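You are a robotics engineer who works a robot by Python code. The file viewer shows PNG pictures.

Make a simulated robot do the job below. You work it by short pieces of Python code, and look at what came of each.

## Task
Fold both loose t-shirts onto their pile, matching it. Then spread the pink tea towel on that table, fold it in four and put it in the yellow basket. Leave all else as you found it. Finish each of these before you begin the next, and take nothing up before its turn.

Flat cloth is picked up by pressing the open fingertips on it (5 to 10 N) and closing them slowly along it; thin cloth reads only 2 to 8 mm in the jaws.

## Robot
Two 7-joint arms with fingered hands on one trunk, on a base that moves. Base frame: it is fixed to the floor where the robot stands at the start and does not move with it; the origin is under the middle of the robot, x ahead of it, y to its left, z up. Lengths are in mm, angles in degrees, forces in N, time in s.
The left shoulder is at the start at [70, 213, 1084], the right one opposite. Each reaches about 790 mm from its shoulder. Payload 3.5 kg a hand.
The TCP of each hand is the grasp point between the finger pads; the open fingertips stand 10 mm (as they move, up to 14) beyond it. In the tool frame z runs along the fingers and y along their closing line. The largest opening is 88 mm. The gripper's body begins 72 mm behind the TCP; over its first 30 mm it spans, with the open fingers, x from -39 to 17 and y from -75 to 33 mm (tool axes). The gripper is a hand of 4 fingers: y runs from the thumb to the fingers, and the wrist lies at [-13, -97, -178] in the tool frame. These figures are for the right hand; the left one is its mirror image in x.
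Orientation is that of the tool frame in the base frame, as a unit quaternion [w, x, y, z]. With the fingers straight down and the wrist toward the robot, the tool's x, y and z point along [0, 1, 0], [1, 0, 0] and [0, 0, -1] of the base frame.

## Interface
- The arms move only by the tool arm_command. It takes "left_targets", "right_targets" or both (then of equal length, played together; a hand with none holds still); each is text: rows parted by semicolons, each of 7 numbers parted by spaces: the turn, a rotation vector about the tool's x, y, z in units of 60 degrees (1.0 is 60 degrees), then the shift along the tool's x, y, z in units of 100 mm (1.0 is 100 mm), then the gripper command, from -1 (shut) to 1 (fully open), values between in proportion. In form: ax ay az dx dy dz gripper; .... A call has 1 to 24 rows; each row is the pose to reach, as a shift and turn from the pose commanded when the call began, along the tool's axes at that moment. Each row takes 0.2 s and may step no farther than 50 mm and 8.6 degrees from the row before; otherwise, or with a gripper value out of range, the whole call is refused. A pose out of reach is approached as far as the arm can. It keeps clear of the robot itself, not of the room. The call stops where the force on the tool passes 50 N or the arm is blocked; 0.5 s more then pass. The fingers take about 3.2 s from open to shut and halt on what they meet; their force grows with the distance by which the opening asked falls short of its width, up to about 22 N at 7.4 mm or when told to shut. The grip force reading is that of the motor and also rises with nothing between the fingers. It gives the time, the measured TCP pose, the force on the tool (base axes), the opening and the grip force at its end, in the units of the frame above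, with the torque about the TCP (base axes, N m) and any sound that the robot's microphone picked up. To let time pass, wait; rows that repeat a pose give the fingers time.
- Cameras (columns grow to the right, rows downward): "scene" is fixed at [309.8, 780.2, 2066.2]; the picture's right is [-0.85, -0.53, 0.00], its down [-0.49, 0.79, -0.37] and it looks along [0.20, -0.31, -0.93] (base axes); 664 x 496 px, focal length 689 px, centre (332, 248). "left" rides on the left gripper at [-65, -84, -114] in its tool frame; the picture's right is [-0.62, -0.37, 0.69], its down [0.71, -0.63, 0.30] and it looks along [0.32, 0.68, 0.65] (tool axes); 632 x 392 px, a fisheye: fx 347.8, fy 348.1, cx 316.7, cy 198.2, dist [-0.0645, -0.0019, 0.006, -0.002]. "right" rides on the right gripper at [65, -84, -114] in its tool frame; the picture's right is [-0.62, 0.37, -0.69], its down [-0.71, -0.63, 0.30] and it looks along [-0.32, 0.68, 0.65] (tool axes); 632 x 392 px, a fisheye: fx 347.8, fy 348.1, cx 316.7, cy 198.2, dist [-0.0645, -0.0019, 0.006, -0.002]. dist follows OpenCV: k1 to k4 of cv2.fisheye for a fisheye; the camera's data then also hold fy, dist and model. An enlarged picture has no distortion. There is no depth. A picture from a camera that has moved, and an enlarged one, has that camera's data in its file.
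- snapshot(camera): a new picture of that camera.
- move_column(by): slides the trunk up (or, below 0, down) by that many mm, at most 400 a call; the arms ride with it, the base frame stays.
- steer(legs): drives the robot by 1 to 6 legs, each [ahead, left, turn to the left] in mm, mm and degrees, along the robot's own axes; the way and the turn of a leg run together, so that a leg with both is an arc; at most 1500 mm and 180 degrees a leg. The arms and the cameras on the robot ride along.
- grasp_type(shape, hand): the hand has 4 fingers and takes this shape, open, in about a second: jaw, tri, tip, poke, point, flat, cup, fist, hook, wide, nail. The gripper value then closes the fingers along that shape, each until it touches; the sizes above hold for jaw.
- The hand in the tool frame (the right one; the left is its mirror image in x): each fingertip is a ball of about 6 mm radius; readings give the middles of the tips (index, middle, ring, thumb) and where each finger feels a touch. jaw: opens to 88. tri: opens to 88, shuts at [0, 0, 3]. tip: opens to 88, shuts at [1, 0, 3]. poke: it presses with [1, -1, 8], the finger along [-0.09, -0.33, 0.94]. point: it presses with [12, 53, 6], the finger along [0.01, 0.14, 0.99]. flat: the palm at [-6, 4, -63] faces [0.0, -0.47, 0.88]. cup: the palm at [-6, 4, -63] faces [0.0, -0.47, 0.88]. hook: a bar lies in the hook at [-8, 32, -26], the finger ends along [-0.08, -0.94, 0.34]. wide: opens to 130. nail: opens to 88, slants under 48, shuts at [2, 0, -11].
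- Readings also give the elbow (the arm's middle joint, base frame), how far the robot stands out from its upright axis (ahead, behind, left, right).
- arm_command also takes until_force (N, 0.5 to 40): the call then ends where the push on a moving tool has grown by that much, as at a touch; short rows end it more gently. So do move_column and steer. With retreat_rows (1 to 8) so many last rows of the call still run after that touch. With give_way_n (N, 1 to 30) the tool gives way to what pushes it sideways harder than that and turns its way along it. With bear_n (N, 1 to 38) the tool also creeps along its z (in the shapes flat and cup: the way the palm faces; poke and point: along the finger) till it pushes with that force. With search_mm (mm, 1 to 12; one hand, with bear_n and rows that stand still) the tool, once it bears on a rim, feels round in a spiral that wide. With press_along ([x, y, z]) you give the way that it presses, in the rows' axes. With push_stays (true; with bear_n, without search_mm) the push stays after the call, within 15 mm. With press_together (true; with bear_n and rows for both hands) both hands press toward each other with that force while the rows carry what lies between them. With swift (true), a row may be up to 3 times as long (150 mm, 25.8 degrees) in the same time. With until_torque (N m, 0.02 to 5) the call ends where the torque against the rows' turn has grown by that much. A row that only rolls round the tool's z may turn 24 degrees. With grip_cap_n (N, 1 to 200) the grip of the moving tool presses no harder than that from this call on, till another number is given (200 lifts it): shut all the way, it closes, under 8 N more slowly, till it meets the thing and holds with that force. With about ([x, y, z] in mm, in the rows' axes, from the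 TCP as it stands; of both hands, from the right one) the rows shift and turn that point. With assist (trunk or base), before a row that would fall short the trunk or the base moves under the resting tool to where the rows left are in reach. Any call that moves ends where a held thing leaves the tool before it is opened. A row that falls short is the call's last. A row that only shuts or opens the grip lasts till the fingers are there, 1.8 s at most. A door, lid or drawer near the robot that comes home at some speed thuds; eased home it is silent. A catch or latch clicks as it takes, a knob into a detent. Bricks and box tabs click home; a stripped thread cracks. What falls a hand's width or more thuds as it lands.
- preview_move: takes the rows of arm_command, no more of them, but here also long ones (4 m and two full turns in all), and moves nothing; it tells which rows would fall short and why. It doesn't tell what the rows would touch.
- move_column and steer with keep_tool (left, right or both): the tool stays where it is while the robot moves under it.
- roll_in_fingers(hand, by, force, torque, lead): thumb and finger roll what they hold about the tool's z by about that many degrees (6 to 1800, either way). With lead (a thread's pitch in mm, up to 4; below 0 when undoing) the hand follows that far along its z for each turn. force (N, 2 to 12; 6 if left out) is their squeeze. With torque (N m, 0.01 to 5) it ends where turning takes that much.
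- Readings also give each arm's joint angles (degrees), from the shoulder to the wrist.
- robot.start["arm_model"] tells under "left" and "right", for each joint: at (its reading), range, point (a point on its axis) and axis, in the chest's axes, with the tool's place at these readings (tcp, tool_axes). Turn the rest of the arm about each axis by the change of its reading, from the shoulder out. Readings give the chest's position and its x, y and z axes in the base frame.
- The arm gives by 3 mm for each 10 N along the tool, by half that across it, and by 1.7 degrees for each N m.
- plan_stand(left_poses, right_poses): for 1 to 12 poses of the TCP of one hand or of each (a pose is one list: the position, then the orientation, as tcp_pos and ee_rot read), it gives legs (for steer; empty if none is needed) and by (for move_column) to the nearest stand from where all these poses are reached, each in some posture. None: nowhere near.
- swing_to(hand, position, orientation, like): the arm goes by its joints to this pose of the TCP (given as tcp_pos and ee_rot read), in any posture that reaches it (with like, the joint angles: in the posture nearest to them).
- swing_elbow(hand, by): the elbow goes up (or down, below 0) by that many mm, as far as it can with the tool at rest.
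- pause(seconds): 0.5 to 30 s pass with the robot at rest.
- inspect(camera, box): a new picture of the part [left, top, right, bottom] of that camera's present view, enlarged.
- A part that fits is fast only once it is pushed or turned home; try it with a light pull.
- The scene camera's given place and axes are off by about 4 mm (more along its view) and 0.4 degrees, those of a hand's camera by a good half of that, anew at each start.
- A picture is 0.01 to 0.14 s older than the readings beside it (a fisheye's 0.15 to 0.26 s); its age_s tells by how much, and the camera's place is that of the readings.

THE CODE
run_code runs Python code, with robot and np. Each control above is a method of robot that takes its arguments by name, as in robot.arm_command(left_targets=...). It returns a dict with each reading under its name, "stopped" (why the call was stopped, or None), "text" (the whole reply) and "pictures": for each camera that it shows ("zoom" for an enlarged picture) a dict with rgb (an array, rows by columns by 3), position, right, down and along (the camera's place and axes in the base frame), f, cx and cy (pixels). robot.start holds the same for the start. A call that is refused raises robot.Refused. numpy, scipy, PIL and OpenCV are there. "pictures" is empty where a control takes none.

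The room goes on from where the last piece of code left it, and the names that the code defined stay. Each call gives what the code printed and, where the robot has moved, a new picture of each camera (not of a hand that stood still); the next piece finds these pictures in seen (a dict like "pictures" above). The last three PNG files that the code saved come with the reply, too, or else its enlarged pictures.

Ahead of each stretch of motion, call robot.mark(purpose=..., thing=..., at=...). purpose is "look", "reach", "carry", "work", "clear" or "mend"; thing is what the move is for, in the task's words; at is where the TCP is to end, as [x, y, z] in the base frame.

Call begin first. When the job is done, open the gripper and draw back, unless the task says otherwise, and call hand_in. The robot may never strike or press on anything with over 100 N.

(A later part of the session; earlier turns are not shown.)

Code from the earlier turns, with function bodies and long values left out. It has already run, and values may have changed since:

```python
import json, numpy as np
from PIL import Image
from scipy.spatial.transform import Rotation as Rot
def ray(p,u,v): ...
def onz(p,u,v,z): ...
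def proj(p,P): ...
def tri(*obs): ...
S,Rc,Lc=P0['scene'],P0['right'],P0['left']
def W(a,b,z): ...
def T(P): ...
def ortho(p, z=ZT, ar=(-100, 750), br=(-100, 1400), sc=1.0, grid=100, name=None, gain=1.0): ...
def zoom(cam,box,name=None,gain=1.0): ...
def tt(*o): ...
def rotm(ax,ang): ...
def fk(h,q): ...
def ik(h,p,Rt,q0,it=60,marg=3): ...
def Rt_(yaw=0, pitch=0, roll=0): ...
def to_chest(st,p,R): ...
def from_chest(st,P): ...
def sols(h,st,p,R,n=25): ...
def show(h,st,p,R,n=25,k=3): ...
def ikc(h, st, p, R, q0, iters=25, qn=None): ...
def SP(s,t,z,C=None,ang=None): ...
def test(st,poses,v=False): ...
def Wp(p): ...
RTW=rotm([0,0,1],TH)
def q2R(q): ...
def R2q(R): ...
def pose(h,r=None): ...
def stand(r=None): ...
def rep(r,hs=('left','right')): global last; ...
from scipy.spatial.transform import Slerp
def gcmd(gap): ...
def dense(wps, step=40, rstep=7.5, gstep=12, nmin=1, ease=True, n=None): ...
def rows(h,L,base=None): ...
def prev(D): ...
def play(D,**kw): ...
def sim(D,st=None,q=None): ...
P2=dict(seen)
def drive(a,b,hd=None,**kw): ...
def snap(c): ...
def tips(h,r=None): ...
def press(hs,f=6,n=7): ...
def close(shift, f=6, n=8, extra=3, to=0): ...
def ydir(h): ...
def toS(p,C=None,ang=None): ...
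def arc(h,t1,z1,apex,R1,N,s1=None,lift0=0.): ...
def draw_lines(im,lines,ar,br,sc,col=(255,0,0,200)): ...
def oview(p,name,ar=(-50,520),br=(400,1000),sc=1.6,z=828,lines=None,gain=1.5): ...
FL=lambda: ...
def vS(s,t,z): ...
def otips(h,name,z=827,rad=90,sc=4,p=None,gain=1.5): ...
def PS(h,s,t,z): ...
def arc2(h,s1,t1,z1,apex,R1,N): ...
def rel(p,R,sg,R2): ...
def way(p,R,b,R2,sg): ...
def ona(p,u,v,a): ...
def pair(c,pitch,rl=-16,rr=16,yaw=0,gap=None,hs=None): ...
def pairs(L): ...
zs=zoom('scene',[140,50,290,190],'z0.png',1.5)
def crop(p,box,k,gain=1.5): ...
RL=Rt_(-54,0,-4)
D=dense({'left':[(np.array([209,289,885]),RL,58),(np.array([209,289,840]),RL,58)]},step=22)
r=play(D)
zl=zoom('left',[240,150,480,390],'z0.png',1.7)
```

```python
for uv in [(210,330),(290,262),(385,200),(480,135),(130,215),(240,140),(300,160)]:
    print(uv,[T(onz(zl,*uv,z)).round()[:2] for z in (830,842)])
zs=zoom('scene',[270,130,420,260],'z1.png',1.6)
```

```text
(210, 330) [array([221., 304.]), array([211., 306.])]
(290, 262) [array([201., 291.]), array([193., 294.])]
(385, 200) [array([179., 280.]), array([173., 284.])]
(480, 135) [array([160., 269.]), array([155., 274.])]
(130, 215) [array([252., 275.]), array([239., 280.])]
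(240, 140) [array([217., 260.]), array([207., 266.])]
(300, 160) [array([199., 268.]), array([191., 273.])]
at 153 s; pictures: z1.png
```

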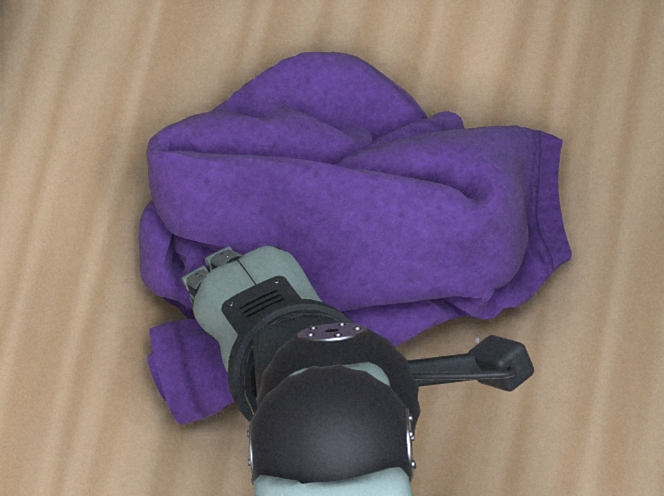

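```python
robot.mark(purpose='mend',thing='purple t-shirt',at=W(210,297,839).round().tolist())
RL=Rt_(-56,3,-4)
D=dense({'left':[(np.array([209,291,864]),RL,50),(np.array([206,303,860]),RL,42),(np.array([209,298,838]),RL,42)]},step=14,gstep=6)
r=play(D)
zl=zoom('left',[240,150,480,390],'z0.png',1.7)
print(tips('left').round())
```

```text
t 155.0 stopped None stand [-196.   216.2   -3.6 1100.7]
  left [208.9 296.7 838.1] y [ 0.56 -0.83  0.05] z [-0.03 -0.08 -1.  ] F [-0.2  0.4  0.9] gap 42.2 gf 0.0 q [79, 60, 95, 131, 50, 15, -78] elb [  75.  651. 1069.]
  extra {"left joints allow a turn about the tool's z of": [90.0, -40.0]}
[[220. 271. 837.]
 [232. 279. 836.]
 [243. 288. 837.]
 [193. 318. 835.]]
at 155 s; pictures: scene, left, z0.png
```

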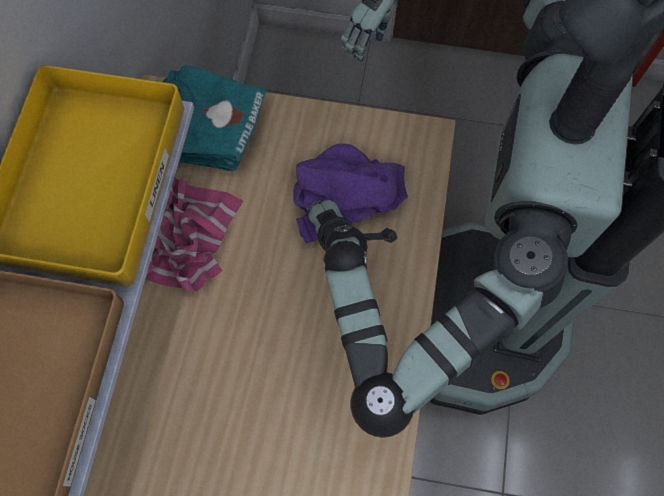

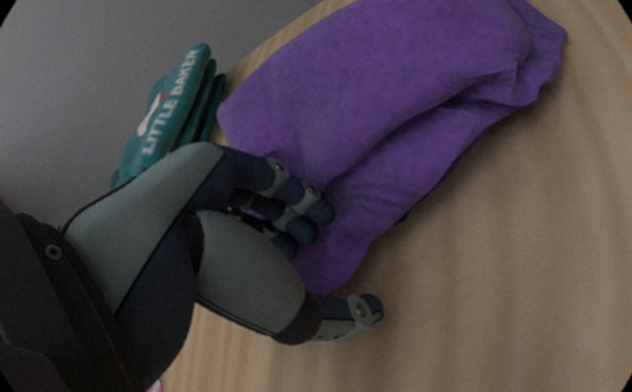

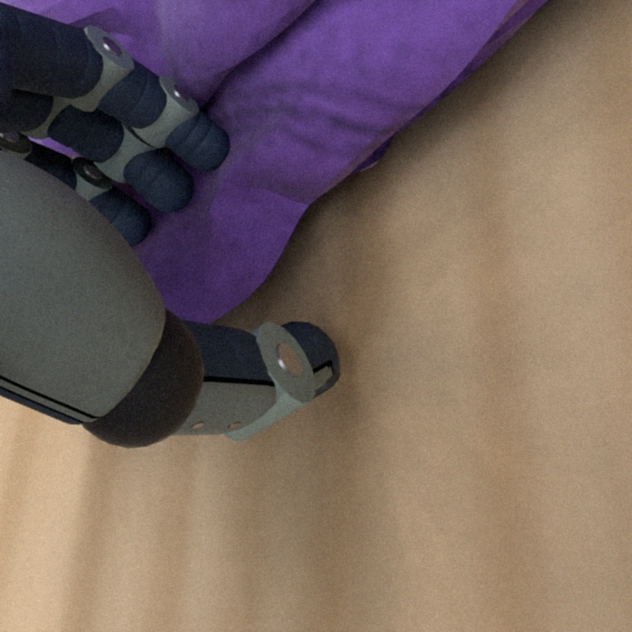

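```python
robot.mark(purpose='work',thing='purple t-shirt',at=W(215,288,835).round().tolist())
r=close({'left':14*ydir('left')},n=10,extra=4,f=4)
print(r['left_fingertips'])
p,R=pose('left')
D=dense({'left':[(p+[0,8,40],R,0),(p+[0,40,120],Rt_(-48,3,-4),0)]},step=22)
r=play(D)
zl=zoom('left',[240,150,480,390],'z0.png',1.7)
```

```text
t 158.3 stopped None stand [-196.   216.2   -3.6 1100.7]
  left [217.5 284.6 835.2] y [ 0.56 -0.83  0.05] z [-0.03 -0.08 -1.  ] F [ 0.2 -0.1  3.6] gap 0.0 gf 21.7 q [79, 56, 94, 128, 50, 15, -78] elb [  87.  640. 1067.]
  extra {'left_mean force': [0.75, -0.37, 4.48], 'right_mean force': [-0.2, -0.12, -0.03], "left joints allow a turn about the tool's z of": [150.0, -260.0]}
[[-5.2, 3.0, 3.5], [8.9, 1.2, 3.5], [22.6, -1.7, 1.3], [0.7, -9.6, 4.5]]
t 160.2 stopped None stand [-196.   216.2   -3.6 1102.2]
  left [217.4 325.9 954.2] y [ 0.66 -0.75  0.05] z [-0.02 -0.08 -1.  ] F [0.1 0.3 0.3] gap 0.0 gf 21.7 q [97, 63, 104, 134, 65, 0, -58] elb [  61.  663. 1128.]
  extra {"left joints allow a turn about the tool's z of": [90.0, -250.0]}
at 161 s; pictures: scene, left, z0.png
```

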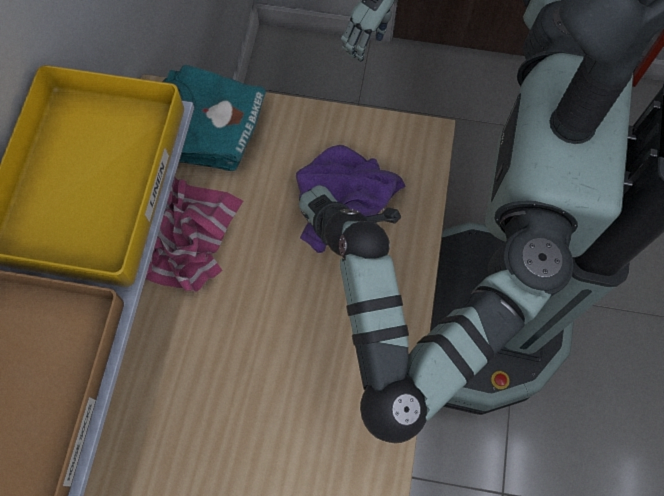

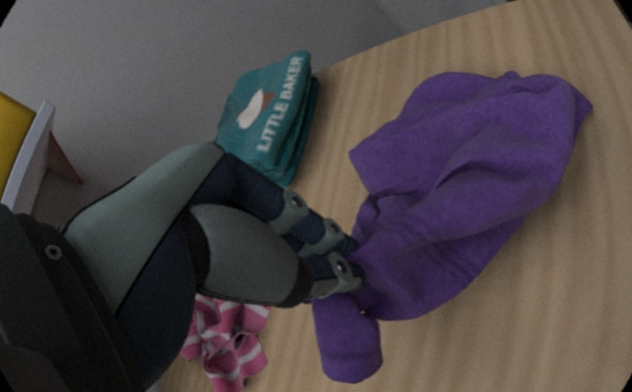

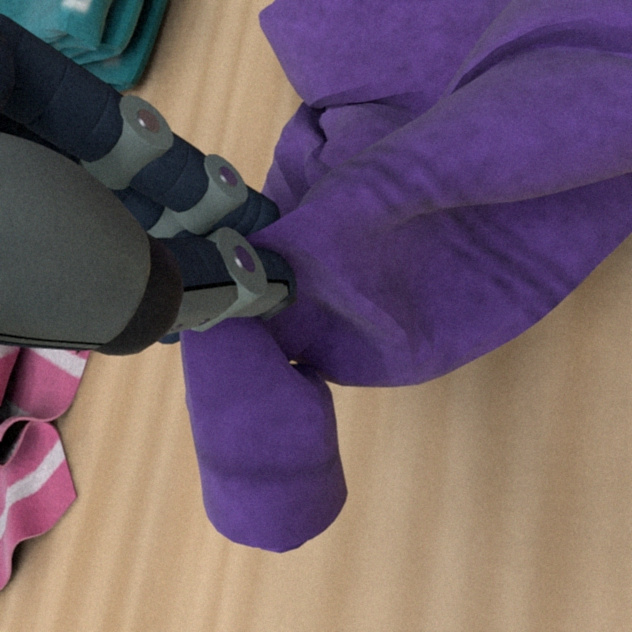

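```python
robot.mark(purpose='carry',thing='purple t-shirt',at=W(240,480,1260).round().tolist())
r=rep(robot.move_column(by=150))
p,R=pose('left')
D=dense({'left':[(np.array([235,420,1190]),Rt_(-40,15,-4),0),(np.array([245,470,1240]),Rt_(-35,25,-4),0)]},step=22)
r=prev(D)
if 'every row is in reach' in r['text']: r=play(D)
zs=zoom('scene',[200,110,440,350],'z0.png',1.6)
zr=zoom('right',[40,0,400,260],'z1.png',1.6)
```

```text
t 163.1 stopped None stand [-196.   216.2   -3.6 1251.2]
  left [ 218.2  325.  1103.1] y [ 0.66 -0.75  0.05] z [-0.02 -0.09 -1.  ] F [-0.1  0.1  0.1] gap 0.0 gf 22.1 q [97, 63, 103, 135, 65, 0, -58] elb [  61.  663. 1278.]
  right [ 190.8  -19.3 1149.3] y [0.5  0.86 0.09] z [ 0.04  0.08 -1.  ] F [-0.1 -0.7 -0.1] gap 52.0 gf 0.1 q [93, 74, 117, 125, 70, -24, -90] elb [ -50. -286. 1270.]
preview N 10 : every row is in reach
left fingertips at the last pose, as now bent (base frame): [[550.0, 505.0, 1239.0], [552.0, 519.0, 1237.0], [552.0, 534.0, 1239.0], [541.0, 513.0, 1234.0]]
t 166.0 stopped None stand [-196.   216.2   -3.6 1251.1]
  left [ 242.8  471.4 1241.4] y [ 0.74 -0.52  0.43] z [ 0.31 -0.3  -0.9 ] F [ 0.2  0.3 -0.4] gap 0.0 gf 21.7 q [109, 95, 111, 128, 57, -16, -70] elb [ -92.  717. 1262.]
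  extra {"left joints allow a turn about the tool's z of": [70.0, -40.0]}
at 167 s; pictures: scene, right, left, z0.png, z1.png
```

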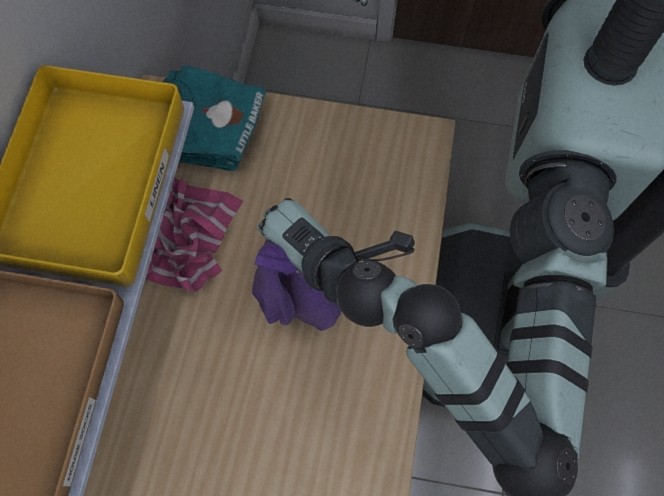

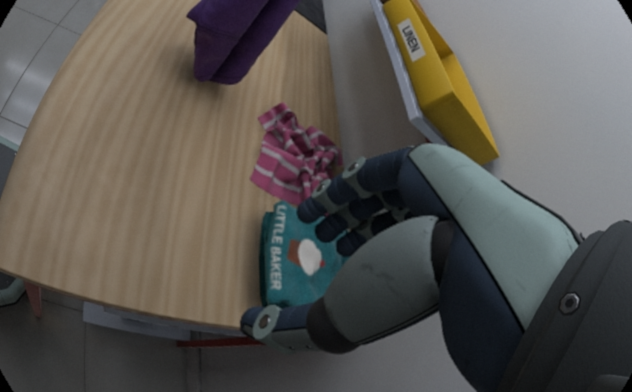

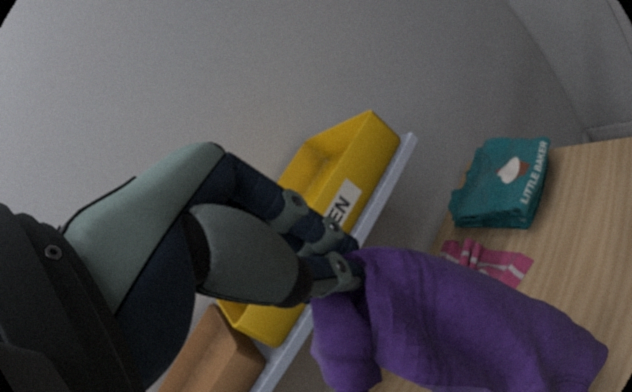

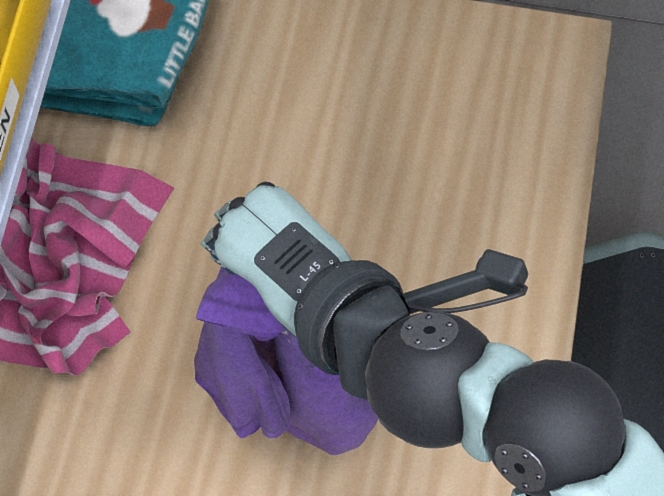

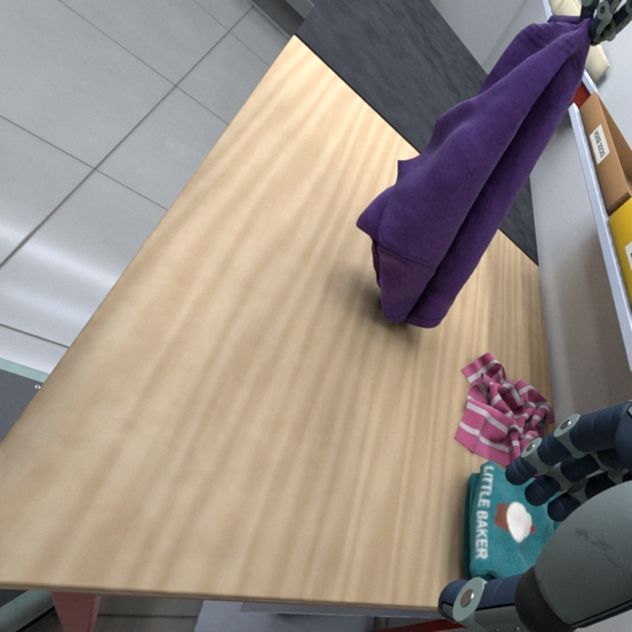

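```python
P10=dict(seen)
zr=zoom('right',[170,0,320,100],'z0.png',2.0)
zl=zoom('left',[440,230,632,392],'z1.png',2.0)
try:
    zr2=zoom('right',[170,-110,400,100],'z2.png',2.0)
except Exception as e: print(e)
```

```text
-110 is not a number from 0 to 392
at 169 s; pictures: z0.png, z1.png
```

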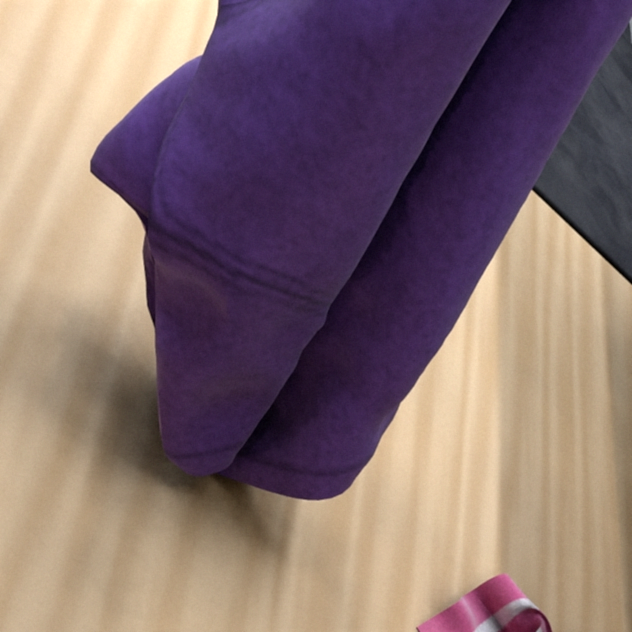

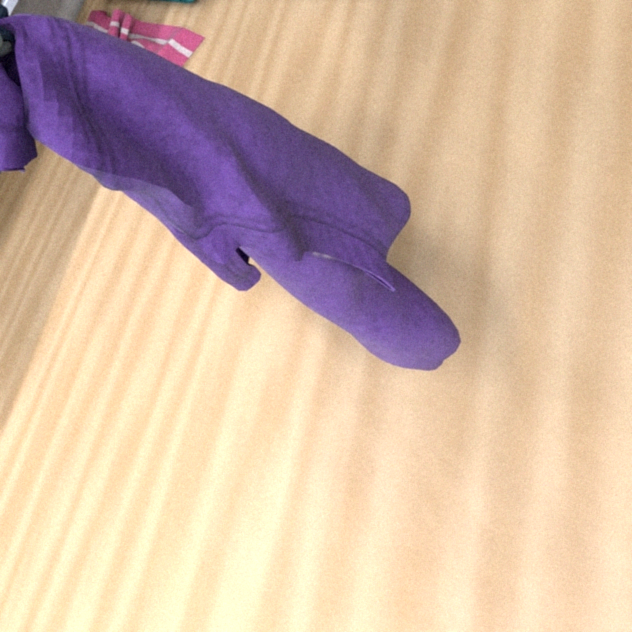

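```python
zr0=zoom('right',[40,0,400,260])
print('neck R',tt((zl,394,290),(zr0,398,161)))
print('shoulder',tt((zl,409,208),(zr,152,212)))
print('bulge',tt((zl,459,345),(zr,91,166)))
def onb(p,u,v,b):
    o,d=ray(p,u,v); o=T(o); d=RTW.T@d; return (o+d*(b-o[1])/d[1]).round()
for nm,uv in [('shoulder',(152,212)),('armpit',(327,308)),('tip',(165,452)),('sl low',(228,467)),('up',(200,70)),('hem',(345,492))]:
    print(nm,[onb(zr,*uv,b) for b in (390,420,450)])
for uv in [(409,208),(395,185),(350,158),(280,118),(200,77),(388,255)]:
    o,d=ray(zl,*uv); o=T(o); d=RTW.T@d; print(uv,[(o+d*(z-o[2])/d[2]).round()[:2] for z in (1100,1000,950,900,850)])
```

```text
neck R (array([ 163.,  472., 1006.]), [2.5, 2.5])
shoulder (array([175., 416., 939.]), [0.9, 0.9])
bulge (array([159., 474., 901.]), [2.6, 2.6])
shoulder [array([170., 390., 955.]), array([175., 420., 936.]), array([180., 450., 916.])]
armpit [array([241., 390., 969.]), array([251., 420., 950.]), array([261., 450., 931.])]
tip [array([228., 390., 853.]), array([237., 420., 827.]), array([246., 450., 800.])]
sl low [array([253., 390., 866.]), array([264., 420., 840.]), array([275., 450., 814.])]
up [array([ 158.,  390., 1014.]), array([162., 420., 998.]), array([167., 450., 982.])]
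hem [array([302., 390., 891.]), array([317., 420., 867.]), array([331., 450., 843.])]
(409, 208) [array([146., 450.]), array([165., 429.]), array([174., 418.]), array([183., 407.]), array([193., 396.])]
(395, 185) [array([150., 444.]), array([170., 419.]), array([180., 407.]), array([190., 394.]), array([200., 382.])]
(350, 158) [array([162., 439.]), array([188., 412.]), array([201., 399.]), array([214., 385.]), array([227., 372.])]
(280, 118) [array([186., 431.]), array([223., 400.]), array([242., 384.]), array([261., 369.]), array([279., 353.])]
(200, 77) [array([226., 419.]), array([283., 383.]), array([311., 365.]), array([339., 346.]), array([367., 328.])]
(388, 255) [array([149., 469.]), array([170., 457.]), array([180., 450.]), array([190., 444.]), array([200., 438.])]
at 169 s; pictures: 186_zoom.png
```

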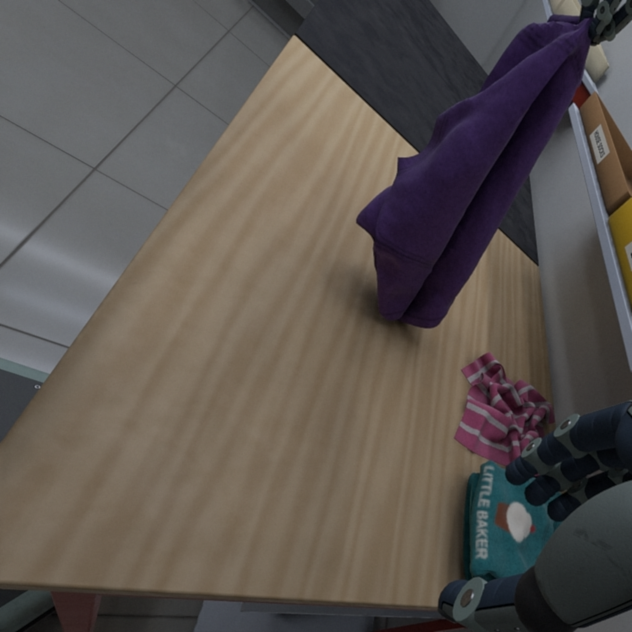

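```python
robot.mark(purpose='reach',thing='purple t-shirt',at=W(250,290,1020).round().tolist())
RRa=Rt_(-25,0,48)
D=dense({'left':[(np.array([245,450,1300]),Rt_(-25,30,-4),0),(np.array([250,380,1335]),Rt_(22,35,-4),0)],'right':[(np.array([195,40,1120]),Rt_(25,3,20),60),(np.array([205,150,1090]),RRa,66)]},step=20,rstep=4.5)
r=prev(D); sim(D)
```

```text
preview N 22 : left hand would fall short: row 19, 20, 21, 22 (row 19: joint 1, 5 at its end (1 is at the shoulder); short by 4.0 mm and 3.0 degrees; the last pose is in reach with the trunk moved by -350.0 mm; with assist the robot looks for a place from which the rows are in reach)
right hand would fall short: row 15, 16, 17, 18, 19, 20, 21, 22 (row 15: joint 4 at its end (1 is at the shoulder); short by 8.0 mm and 4.0 degrees; the last pose is in reach with the trunk moved by -200.0 mm; with assist the robot looks for a place from which the rows are in reach)
left fingertips at the last pose, as now bent (base frame): [[597.0, 429.0, 1333.0], [586.0, 438.0, 1331.0], [573.0, 447.0, 1333.0], [586.0, 427.0, 1327.0]]
right fingertips at the last pose, as now bent (base frame): [[666.0, 204.0, 1091.0], [665.0, 195.0, 1081.0], [666.0, 183.0, 1073.0], [604.0, 203.0, 1088.0]]
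left 0 [ 243.  471. 1245.] [110.  93. 109. 127.  57. -16. -70.] elb [ -90.  718. 1265.] wr [ 122.  583. 1362.] e 0 m 17
left 4 [ 244.  463. 1276.] [120.  90. 106. 128.  62. -12. -62.] elb [ -78.  716. 1273.] wr [ 110.  568. 1387.] e 0 m 16
left 8 [ 245.  450. 1299.] [129.  86. 103. 131.  65.  -7. -54.] elb [ -65.  713. 1286.] wr [ 100.  546. 1404.] e 0 m 13
left 12 [ 246.  433. 1316.] [152.  74.  84. 138.  75.   6. -28.] elb [ -46.  695. 1346.] wr [  78.  487. 1415.] e 0 m 6
left 16 [ 248.  410. 1328.] [167.  51.  68. 140.  81.  10.   3.] elb [ -46.  632. 1450.] wr [  70.  418. 1423.] e 2 m 3
left 20 [ 250.  383. 1335.] [167.  30.  60. 133.  81.   9.  21.] elb [ -34.  544. 1510.] wr [  95.  354. 1423.] e 30 m 3
left 21 [ 250.  380. 1335.] [167.  28.  59. 132.  81.   8.  23.] elb [ -33.  532. 1515.] wr [  98.  346. 1422.] e 32 m 3
right 0 [ 191.  -16. 1149.] [ 97.  73. 111. 124.  68. -23. -88.] elb [ -52. -283. 1276.] wr [ 145. -120. 1317.] e 0 m 16
right 4 [ 193.    9. 1134.] [110.  74.  91. 129.  57. -16. -67.] elb [ -58. -284. 1289.] wr [ 139. -100. 1297.] e 0 m 15
right 8 [ 195.   39. 1120.] [113.  71.  84. 133.  53.  -6. -44.] elb [ -46. -279. 1295.] wr [ 131.  -72. 1278.] e 0 m 11
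right 12 [ 198.   72. 1109.] [104.  70.  89. 141.  50.  12. -23.] elb [ -34. -277. 1280.] wr [ 105.  -41. 1250.] e 0 m 3
right 16 [ 201.  108. 1099.] [ 57.  50. 142. 141.  81.  29.  -4.] elb [  29. -226. 1160.] wr [ 105.   -2. 1226.] e 19 m 3
right 20 [ 205.  146. 1091.] [ 83.  40. 105. 141.  81.  46.  37.] elb [  90. -184. 1230.] wr [  94.   60. 1206.] e 29 m 3
right 21 [ 205.  150. 1090.] [ 89.  37.  98. 141.  81.  48.  45.] elb [ 100. -173. 1251.] wr [  91.   68. 1203.] e 29 m 3
at 169 s; pictures: scene
```

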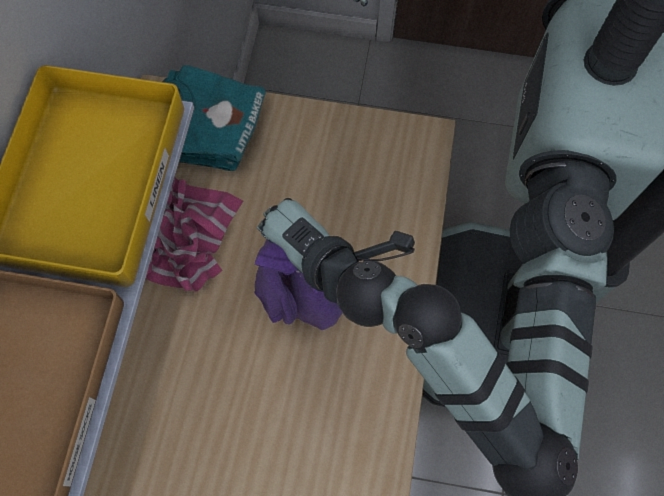

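```python
r=drive(-335,345,0,keep_tool='left')
RRa=Rt_(-25,0,48)
D=dense({'left':[(np.array([245,471,1300]),Rt_(-25,35,-4),0),(np.array([250,471,1335]),Rt_(22,42,-4),0)],'right':[(np.array([130,160,1120]),Rt_(25,3,20),60),(np.array([205,245,1090]),RRa,66)]},step=20,rstep=4.5)
r=prev(D); sim(D)
```

```text
t 173.3 stopped None stand [-3.3100e+02  3.4090e+02  2.0000e-01  1.2515e+03]
  left [ 244.2  470.8 1240.7] y [ 0.75 -0.52  0.42] z [ 0.31 -0.29 -0.9 ] F [ 0.4  0.2 -0.5] gap 0.0 gf 21.6 q [102, 52, 106, 103, 53, 3, -70] elb [ -67.  772. 1302.]
  right [  67.1  134.3 1150.1] y [0.44 0.89 0.09] z [ 0.04  0.08 -1.  ] F [-0.1 -0.1 -0.2] gap 52.0 gf 0.1 q [93, 74, 117, 125, 70, -24, -90] elb [-156. -147. 1271.]
preview N 22 : every row is in reach
left fingertips at the last pose, as now bent (base frame): [[561.0, 514.0, 1335.0], [550.0, 523.0, 1333.0], [537.0, 532.0, 1334.0], [551.0, 513.0, 1327.0]]
right fingertips at the last pose, as now bent (base frame): [[629.0, 292.0, 1092.0], [629.0, 283.0, 1081.0], [630.0, 271.0, 1073.0], [567.0, 292.0, 1088.0]]
left 0 [ 244.  471. 1244.] [105.  53. 101. 102.  50.   2. -69.] elb [ -72.  771. 1311.] wr [ 123.  583. 1362.] e 0 m 34
left 4 [ 244.  471. 1274.] [115.  54.  92. 105.  45.   5. -62.] elb [ -86.  774. 1336.] wr [ 108.  578. 1379.] e 0 m 39
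left 8 [ 245.  471. 1298.] [120.  54.  88. 108.  42.  11. -57.] elb [ -95.  776. 1349.] wr [  94.  571. 1389.] e 0 m 36
left 12 [ 246.  471. 1314.] [128.  47.  82. 112.  52.  26. -39.] elb [ -90.  751. 1387.] wr [  70.  530. 1397.] e 0 m 32
left 16 [ 248.  471. 1327.] [145.  30.  64. 111.  63.  31.  -8.] elb [-102.  678. 1466.] wr [  59.  478. 1402.] e 0 m 21
left 20 [ 250.  471. 1335.] [156.   7.  47. 106.  67.  21.  18.] elb [-126.  568. 1514.] wr [  63.  428. 1402.] e 0 m 14
left 21 [ 250.  471. 1335.] [155.   6.  47. 105.  69.  20.  20.] elb [-124.  560. 1513.] wr [  64.  423. 1401.] e 0 m 15
right 0 [  70.  135. 1149.] [ 97.  74. 111. 124.  68. -23. -88.] elb [-155. -148. 1275.] wr [  31.   28. 1316.] e 0 m 16
right 4 [  98.  143. 1135.] [110.  73.  89. 122.  57. -17. -71.] elb [-153. -146. 1291.] wr [  48.   32. 1297.] e 0 m 22
right 8 [ 127.  158. 1122.] [114.  69.  79. 120.  51.  -9. -53.] elb [-138. -138. 1300.] wr [  63.   47. 1279.] e 0 m 24
right 12 [ 153.  178. 1110.] [111.  68.  76. 122.  42.   4. -35.] elb [-130. -135. 1294.] wr [  63.   65. 1252.] e 0 m 22
right 16 [ 179.  207. 1100.] [106.  63.  74. 124.  37.  21. -17.] elb [-105. -122. 1289.] wr [  59.  101. 1224.] e 0 m 20
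right 20 [ 203.  241. 1091.] [103.  52.  73. 124.  37.  38.   6.] elb [ -63.  -89. 1289.] wr [  58.  152. 1202.] e 0 m 20
right 21 [ 205.  245. 1090.] [103.  51.  73. 123.  38.  40.   9.] elb [ -58.  -84. 1290.] wr [  58.  158. 1200.] e 0 m 21
at 174 s; pictures: scene, right
```

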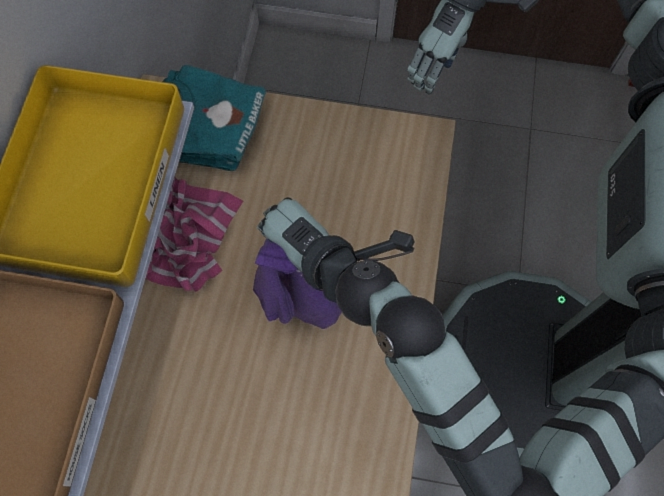

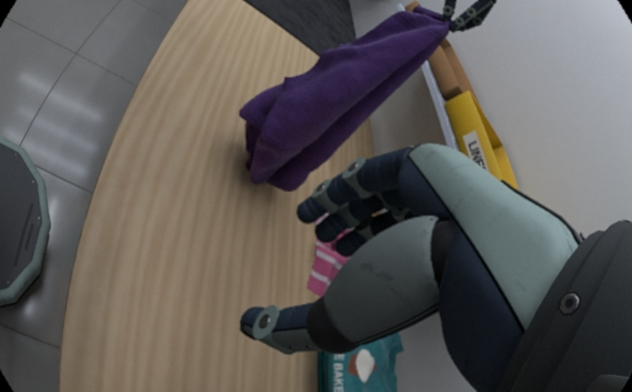

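```python
r=play(D)
zs=zoom('scene',[190,130,400,380],'z0.png',1.7)
```

```text
t 180.1 stopped None stand [-3.3090e+02  3.4090e+02  2.0000e-01  1.2515e+03]
  left [ 249.2  471.4 1335.7] y [0.69 0.27 0.67] z [ 0.64  0.19 -0.74] F [ 0.6 -0.1 -0.6] gap 0.0 gf 22.2 q [145, 13, 64, 104, 85, 28, 15] elb [ -85.  598. 1485.]
  right [ 204.9  245.2 1089.9] y [ 0.91 -0.42  0.  ] z [ 0.31  0.67 -0.67] F [-0.1 -1.2  0. ] gap 64.6 gf 0.0 q [76, 52, 109, 124, 54, 43, 1] elb [ -63.  -87. 1210.]
  extra {"left joints allow a turn about the tool's z of": [200.0, -40.0], "right joints allow a turn about the tool's z of": [220.0, -240.0]}
at 181 s; pictures: scene, right, left, z0.png
```

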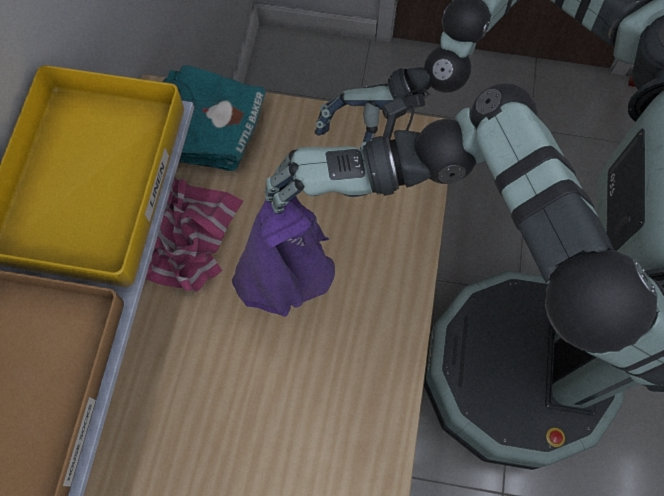

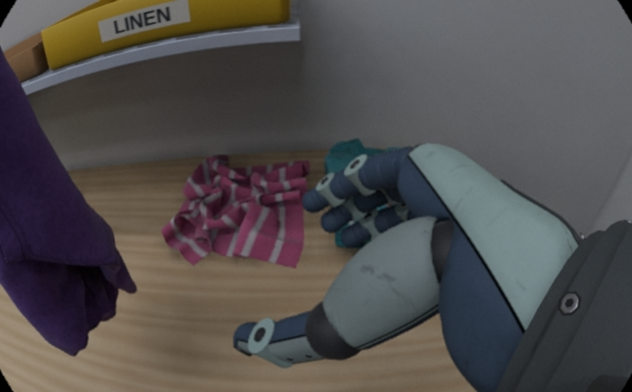

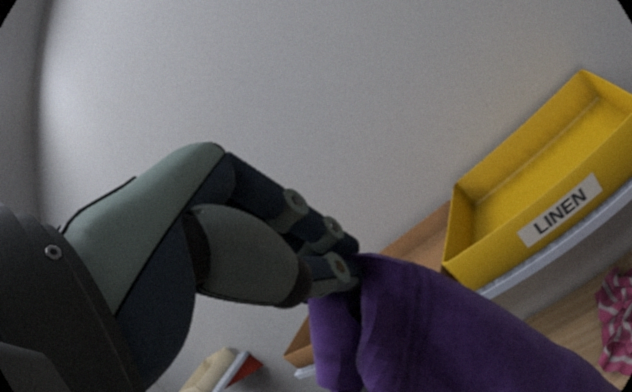

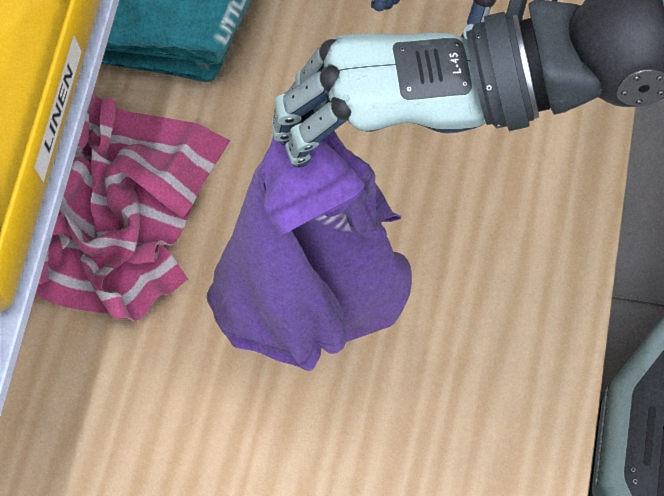

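```python
P11=dict(seen)
zr=zoom('right',[0,60,190,392],'z0.png',2.4)
zl=zoom('left',[400,230,632,392],'z1.png',2.2)
```

```text
at 181 s; pictures: z0.png, z1.png
```

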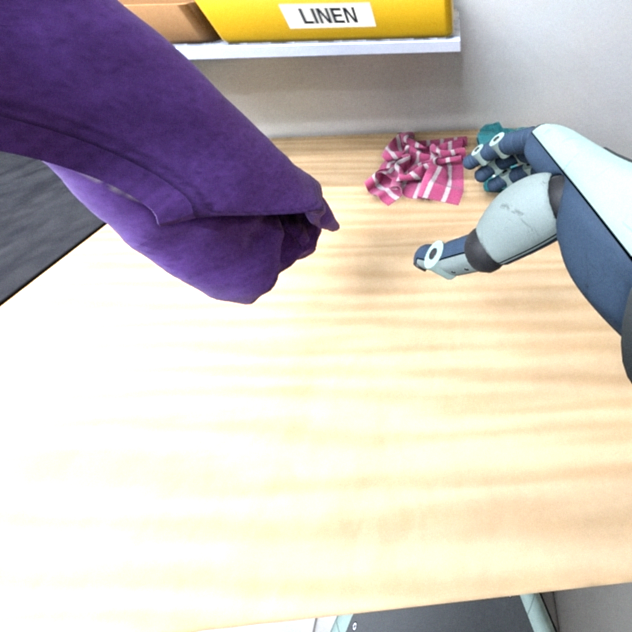

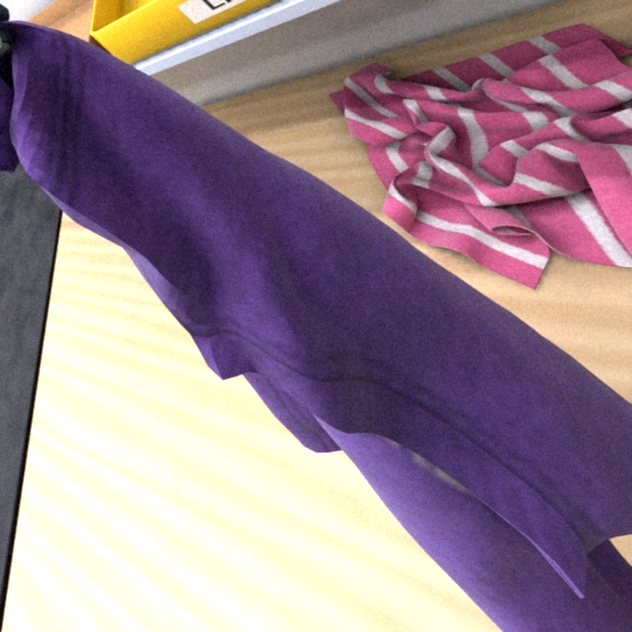

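```python
print('neck R',tt((zl,584,596),(zr,160,224),(zs,400,217)))
zl2=zoom('left',[300,100,632,392],'z1.png',1.8)
zr2=zoom('right',[30,180,170,370],'z0.png',2.4)
```

```text
neck R (array([ 195.,  423., 1098.]), [3.8, 3.4, 3.3])
at 181 s; pictures: z1.png, z0.png
```

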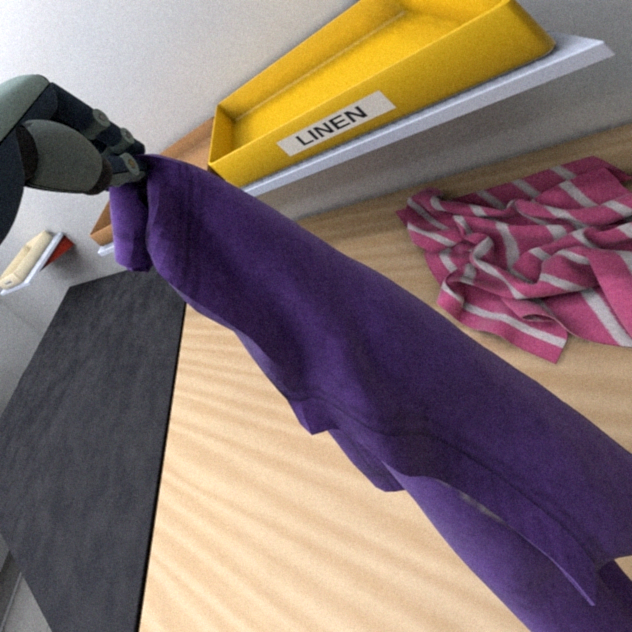

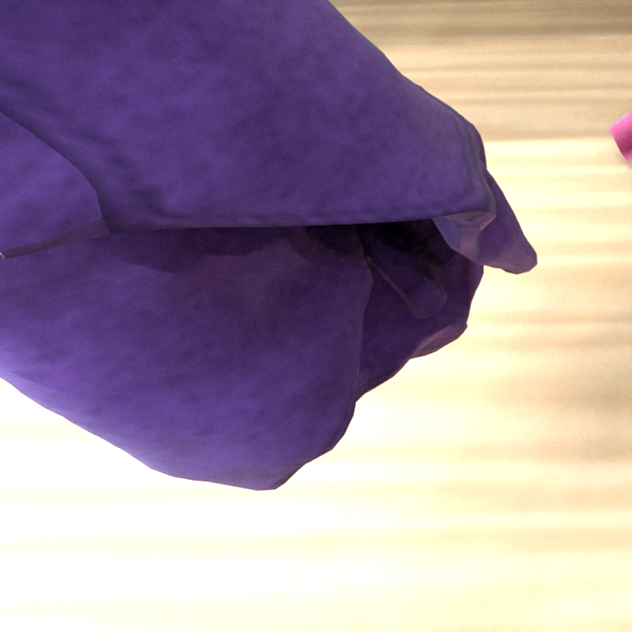

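```python
print('cam',T(zr2['position']).round())
for nm,uv,zz in [('neck base',(108,228),(1095,1085)),('mid',(300,225),(1070,1060)),('seam top',(490,212),(1045,1035,1025)),('seam far',(478,128),(1050,1040)),('sl',(480,258),(1000,960,930)),('tip',(532,268),(960,930,900,860)),('bulge',(275,488),(1020,995,960)),('b2',(355,400),(1000,960))]:
    print(nm,[T(onz(zr2,*uv,z)).round() for z in zz])
print('neck base',tt((zl,590,550),(zr2,108,228)))
print('edge',tt((zl,630,533),(zr2,230,227)))
```

```text
cam [ 111.  242. 1214.]
neck base [array([ 198.,  408., 1095.]), array([ 205.,  422., 1085.])]
mid [array([ 214.,  395., 1070.]), array([ 221.,  406., 1060.])]
seam top [array([ 234.,  368., 1045.]), array([ 241.,  375., 1035.]), array([ 248.,  382., 1025.])]
seam far [array([ 264.,  382., 1050.]), array([ 274.,  391., 1040.])]
sl [array([ 247.,  396., 1000.]), array([272., 425., 960.]), array([291., 447., 930.])]
tip [array([266., 401., 960.]), array([284., 420., 930.]), array([302., 438., 900.]), array([327., 464., 860.])]
bulge [array([ 170.,  405., 1020.]), array([177., 426., 995.]), array([188., 455., 960.])]
b2 [array([ 199.,  413., 1000.]), array([215., 445., 960.])]
neck base (array([ 208.,  423., 1084.]), [2.0, 2.0])
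edge (array([ 218.,  414., 1068.]), [2.2, 2.2])
at 181 s; pictures: none, as the robot has not moved
```

```python
RRa=Rt_(-8,0,64); tg=np.array([268,404,1008.])
D=dense({'right':[(tg-65*RRa[:,2],RRa,78)]},step=25)
r=prev(D)
if 'every row is in reach' in r['text']:
    r=play(D)
    zr3=zoom('right',[60,90,380,392],'z0.png',2.0)
    zs=zoom('scene',[190,130,400,380],'z1.png',1.7)
    print(tips('right').round())
```

```text
preview N 6 : every row is in reach
right fingertips at the last pose, as now bent (base frame): [[647.0, 418.0, 1039.0], [648.0, 410.0, 1026.0], [651.0, 402.0, 1016.0], [572.0, 395.0, 1036.0]]
t 182.3 stopped None stand [-3.3090e+02  3.4090e+02  2.0000e-01  1.2512e+03]
  right [ 259.2  346.1 1036.7] y [ 0.99 -0.14 -0.  ] z [ 0.13  0.89 -0.44] F [-0.1 -1.6  0.3] gap 77.2 gf 0.1 q [62, 39, 104, 98, 13, 20, -33] elb [ -42.  -35. 1141.]
  extra {"right joints allow a turn about the tool's z of": [100.0, -120.0]}
[[ 304.  345. 1039.]
 [ 304.  338. 1027.]
 [ 303.  331. 1016.]
 [ 214.  355. 1036.]]
at 182 s; pictures: scene, right, z0.png, z1.png
```

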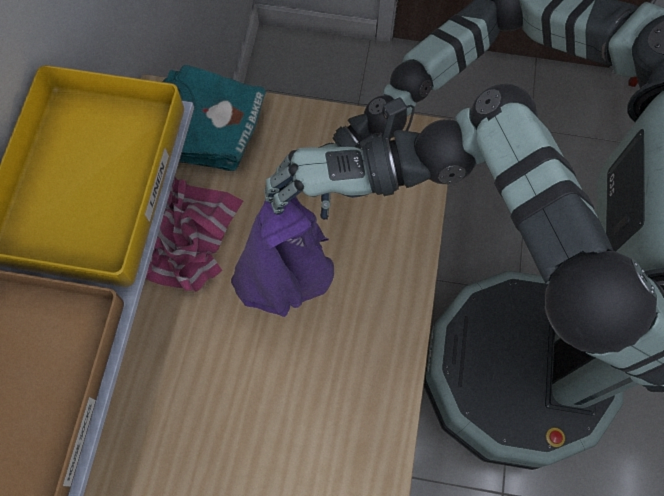

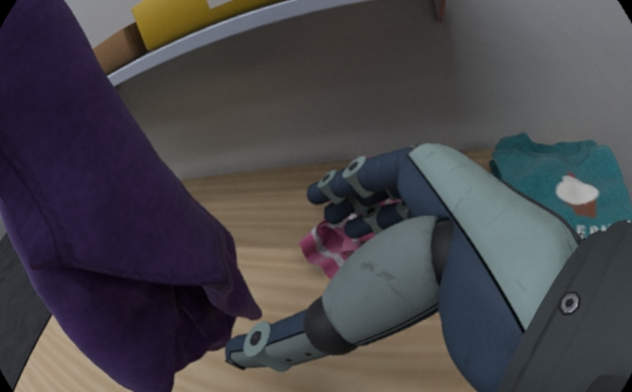

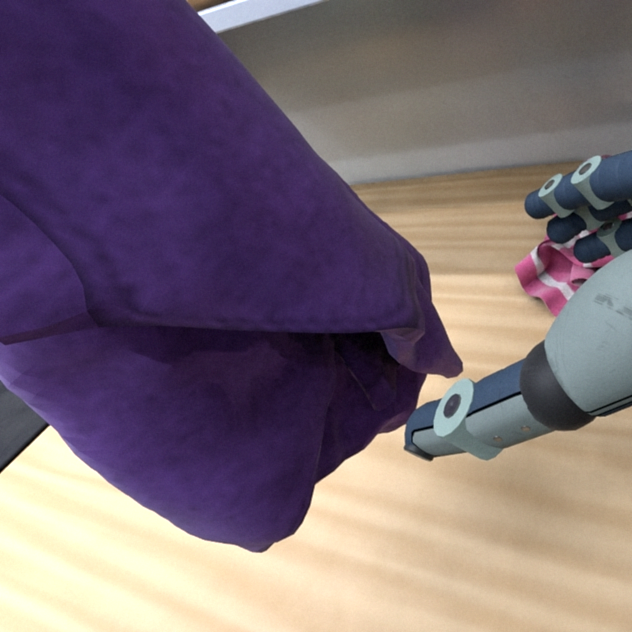

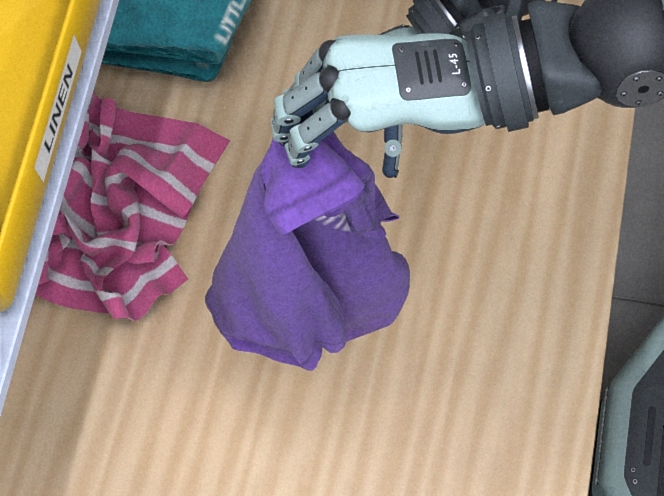

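```python
print('cam',T(zr3['position']).round())
for nm,a,b in [('neck base',(108,228),(98,324)),('seam top',(490,212),(416,325)),('inner corner',(433,219),(381,332)),('seam far',(478,128),(420,258)),('sleeve low',(480,260),(412,368)),('tip',(532,268),(458,374)),('bulge',(275,488),(262,550)),('b2',(355,400),(316,484)),('b3',(360,230),(333,340)),('fold',(420,316),(378,407))]:
    print(nm,tt((zr2,*a),(zr3,*b)))
```

```text
cam [ 166.  284. 1144.]
neck base (array([ 201.,  414., 1091.]), [0.1, 0.1])
seam top (array([ 235.,  367., 1046.]), [1.6, 1.6])
inner corner (array([ 252.,  406., 1019.]), [0.6, 0.6])
seam far (array([ 290.,  406., 1023.]), [0.3, 0.3])
sleeve low (array([ 245.,  395., 1003.]), [1.7, 1.7])
tip (array([307., 444., 895.]), [1.6, 1.6])
bulge (array([185., 446., 972.]), [1.0, 1.0])
b2 (array([205., 425., 986.]), [1.3, 1.3])
b3 (array([ 249.,  430., 1016.]), [0.2, 0.2])
fold (array([253., 447., 950.]), [1.3, 1.3])
at 182 s; pictures: none, as the robot has not moved
```

```python
tg=np.array([260,396,1020.])
D=dense({'right':[(tg,RRa,78)]},step=14)
r=play(D)
zoom('right',[120,130,400,392],'z0.png',2.0)
robot.mark(purpose='work',thing='purple t-shirt',at=Wp(tg).round().tolist())
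r=close({'right':[0,0,0]},f=0,n=14,extra=3)
print(r['right_fingertips'])
zoom('right',[120,130,400,392],'z1.png',2.0);
```

```text
t 183.6 stopped None stand [-3.3090e+02  3.4090e+02  2.0000e-01  1.2509e+03]
  right [ 260.3  395.6 1020. ] y [ 0.99 -0.14 -0.  ] z [ 0.13  0.89 -0.44] F [ 0.  -1.5  0.4] gap 77.2 gf 0.0 q [60, 31, 102, 93, 10, 24, -36] elb [ -26.    3. 1124.]
  extra {"right joints allow a turn about the tool's z of": [90.0, -110.0]}
t 188.7 stopped None stand [-3.3090e+02  3.4090e+02  2.0000e-01  1.2509e+03]
  right [ 260.6  396.3 1020. ] y [ 0.99 -0.14 -0.  ] z [ 0.13  0.89 -0.44] F [-0.  -1.6  0.4] gap 6.5 gf 21.6 q [60, 31, 102, 93, 10, 24, -36] elb [ -25.    4. 1124.]
  extra {'left_mean force': [0.58, 0.26, -0.78], 'right_mean force': [0.61, -1.49, 0.32], "right joints allow a turn about the tool's z of": [90.0, -110.0]}
[[7.0, 11.3, 4.5], [-9.6, 9.5, 2.4], [-23.2, 5.5, 0.4], [1.8, 3.1, -1.4]]
at 189 s; pictures: scene, right, z0.png, z1.png
```

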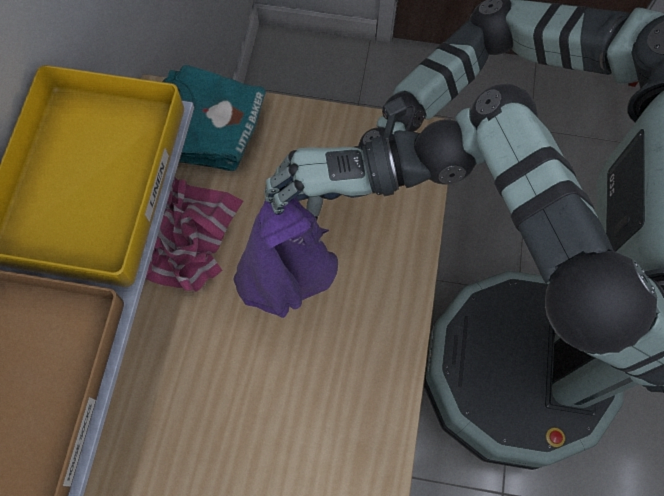

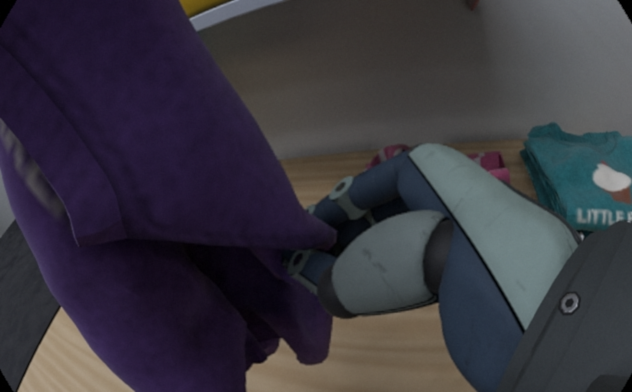

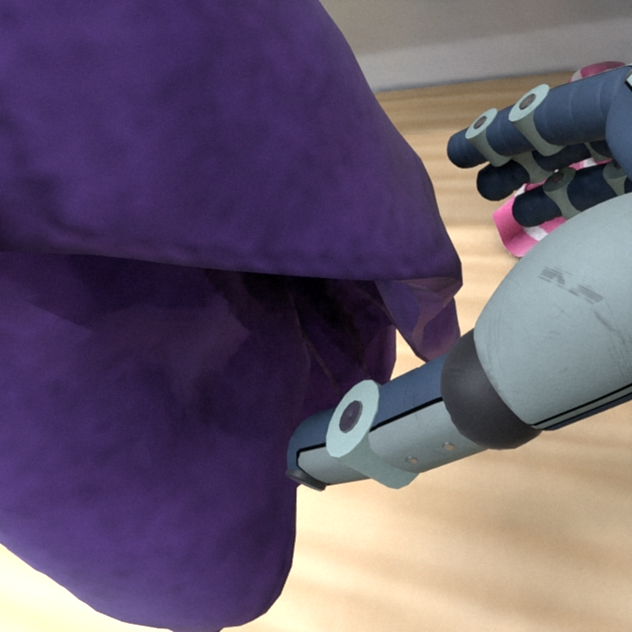

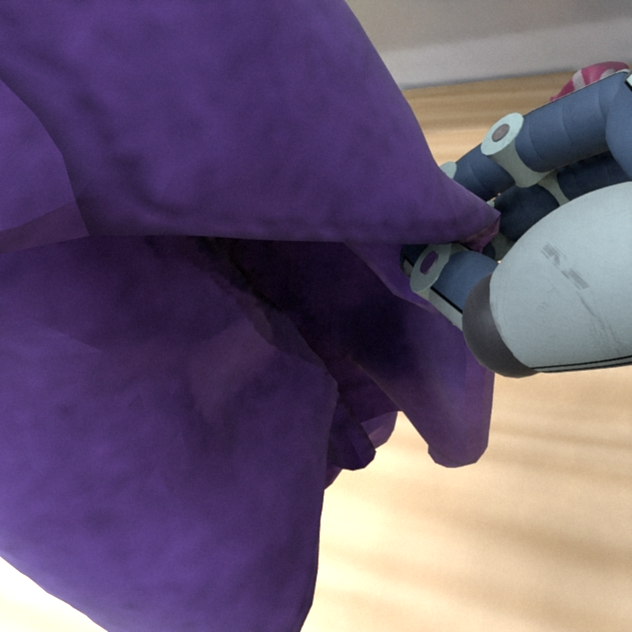

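```python
robot.mark(purpose='work',thing='purple t-shirt',at=W(250,185,1290).round().tolist())
Lw=[];Rw=[]
pl0,Rl0=pose('left'); pr0,Rr0=pose('right')
sL=Slerp([0,1],Rot.from_matrix([Rl0,Rt_(-10,25,-10)])); sR=Slerp([0,1],Rot.from_matrix([Rr0,Rt_(10,25,18)]))
for u in (0.2,0.4,0.6,0.8,1.0):
    pl=pl0+(np.array([255,499,1290])-pl0)*u; th=np.radians(13.4+(90-13.4)*u); rad=318-8*np.sin(np.pi*u)-4*u
    Lw.append((pl,sL(u).as_matrix(),0)); Rw.append((pl+np.array([12*(1-u),-rad*np.sin(th),-rad*np.cos(th)]),sR(u).as_matrix(),0))
D=dense({'left':Lw,'right':Rw},step=24,rstep=5)
r=prev(D)
if 'every row is in reach' in r['text']:
    r=play(D)
    zs=zoom('scene',[160,40,440,380],'z0.png',1.7)
    zl=zoom('left',[300,100,632,392],'z1.png',1.8)
```

```text
preview N 16 : every row is in reach
left fingertips at the last pose, as now bent (base frame): [[553.0, 536.0, 1288.0], [551.0, 550.0, 1286.0], [544.0, 564.0, 1285.0], [543.0, 541.0, 1282.0]]
right fingertips at the last pose, as now bent (base frame): [[669.0, 265.0, 1293.0], [679.0, 250.0, 1289.0], [685.0, 237.0, 1286.0], [667.0, 254.0, 1294.0]]
t 193.7 stopped None stand [-3.3090e+02  3.4090e+02  2.0000e-01  1.2512e+03]
  left [ 254.8  498.7 1289.8] y [ 0.89 -0.16  0.43] z [ 0.39 -0.25 -0.89] F [ 0.6 -0.  -0.1] gap 0.0 gf 21.3 q [144, 46, 58, 106, 40, 6, -34] elb [-119.  749. 1423.]
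  right [ 254.7  184.9 1290.4] y [0.89 0.16 0.42] z [ 0.34  0.37 -0.86] F [-0.  -0.3 -0.1] gap 3.6 gf 21.7 q [106, 52, 111, 101, 63, 11, -48] elb [ -69.  -86. 1317.]
  extra {"left joints allow a turn about the tool's z of": [240.0, -110.0], "right joints allow a turn about the tool's z of": [110.0, -150.0]}
at 195 s; pictures: scene, right, left, z0.png, z1.png
```

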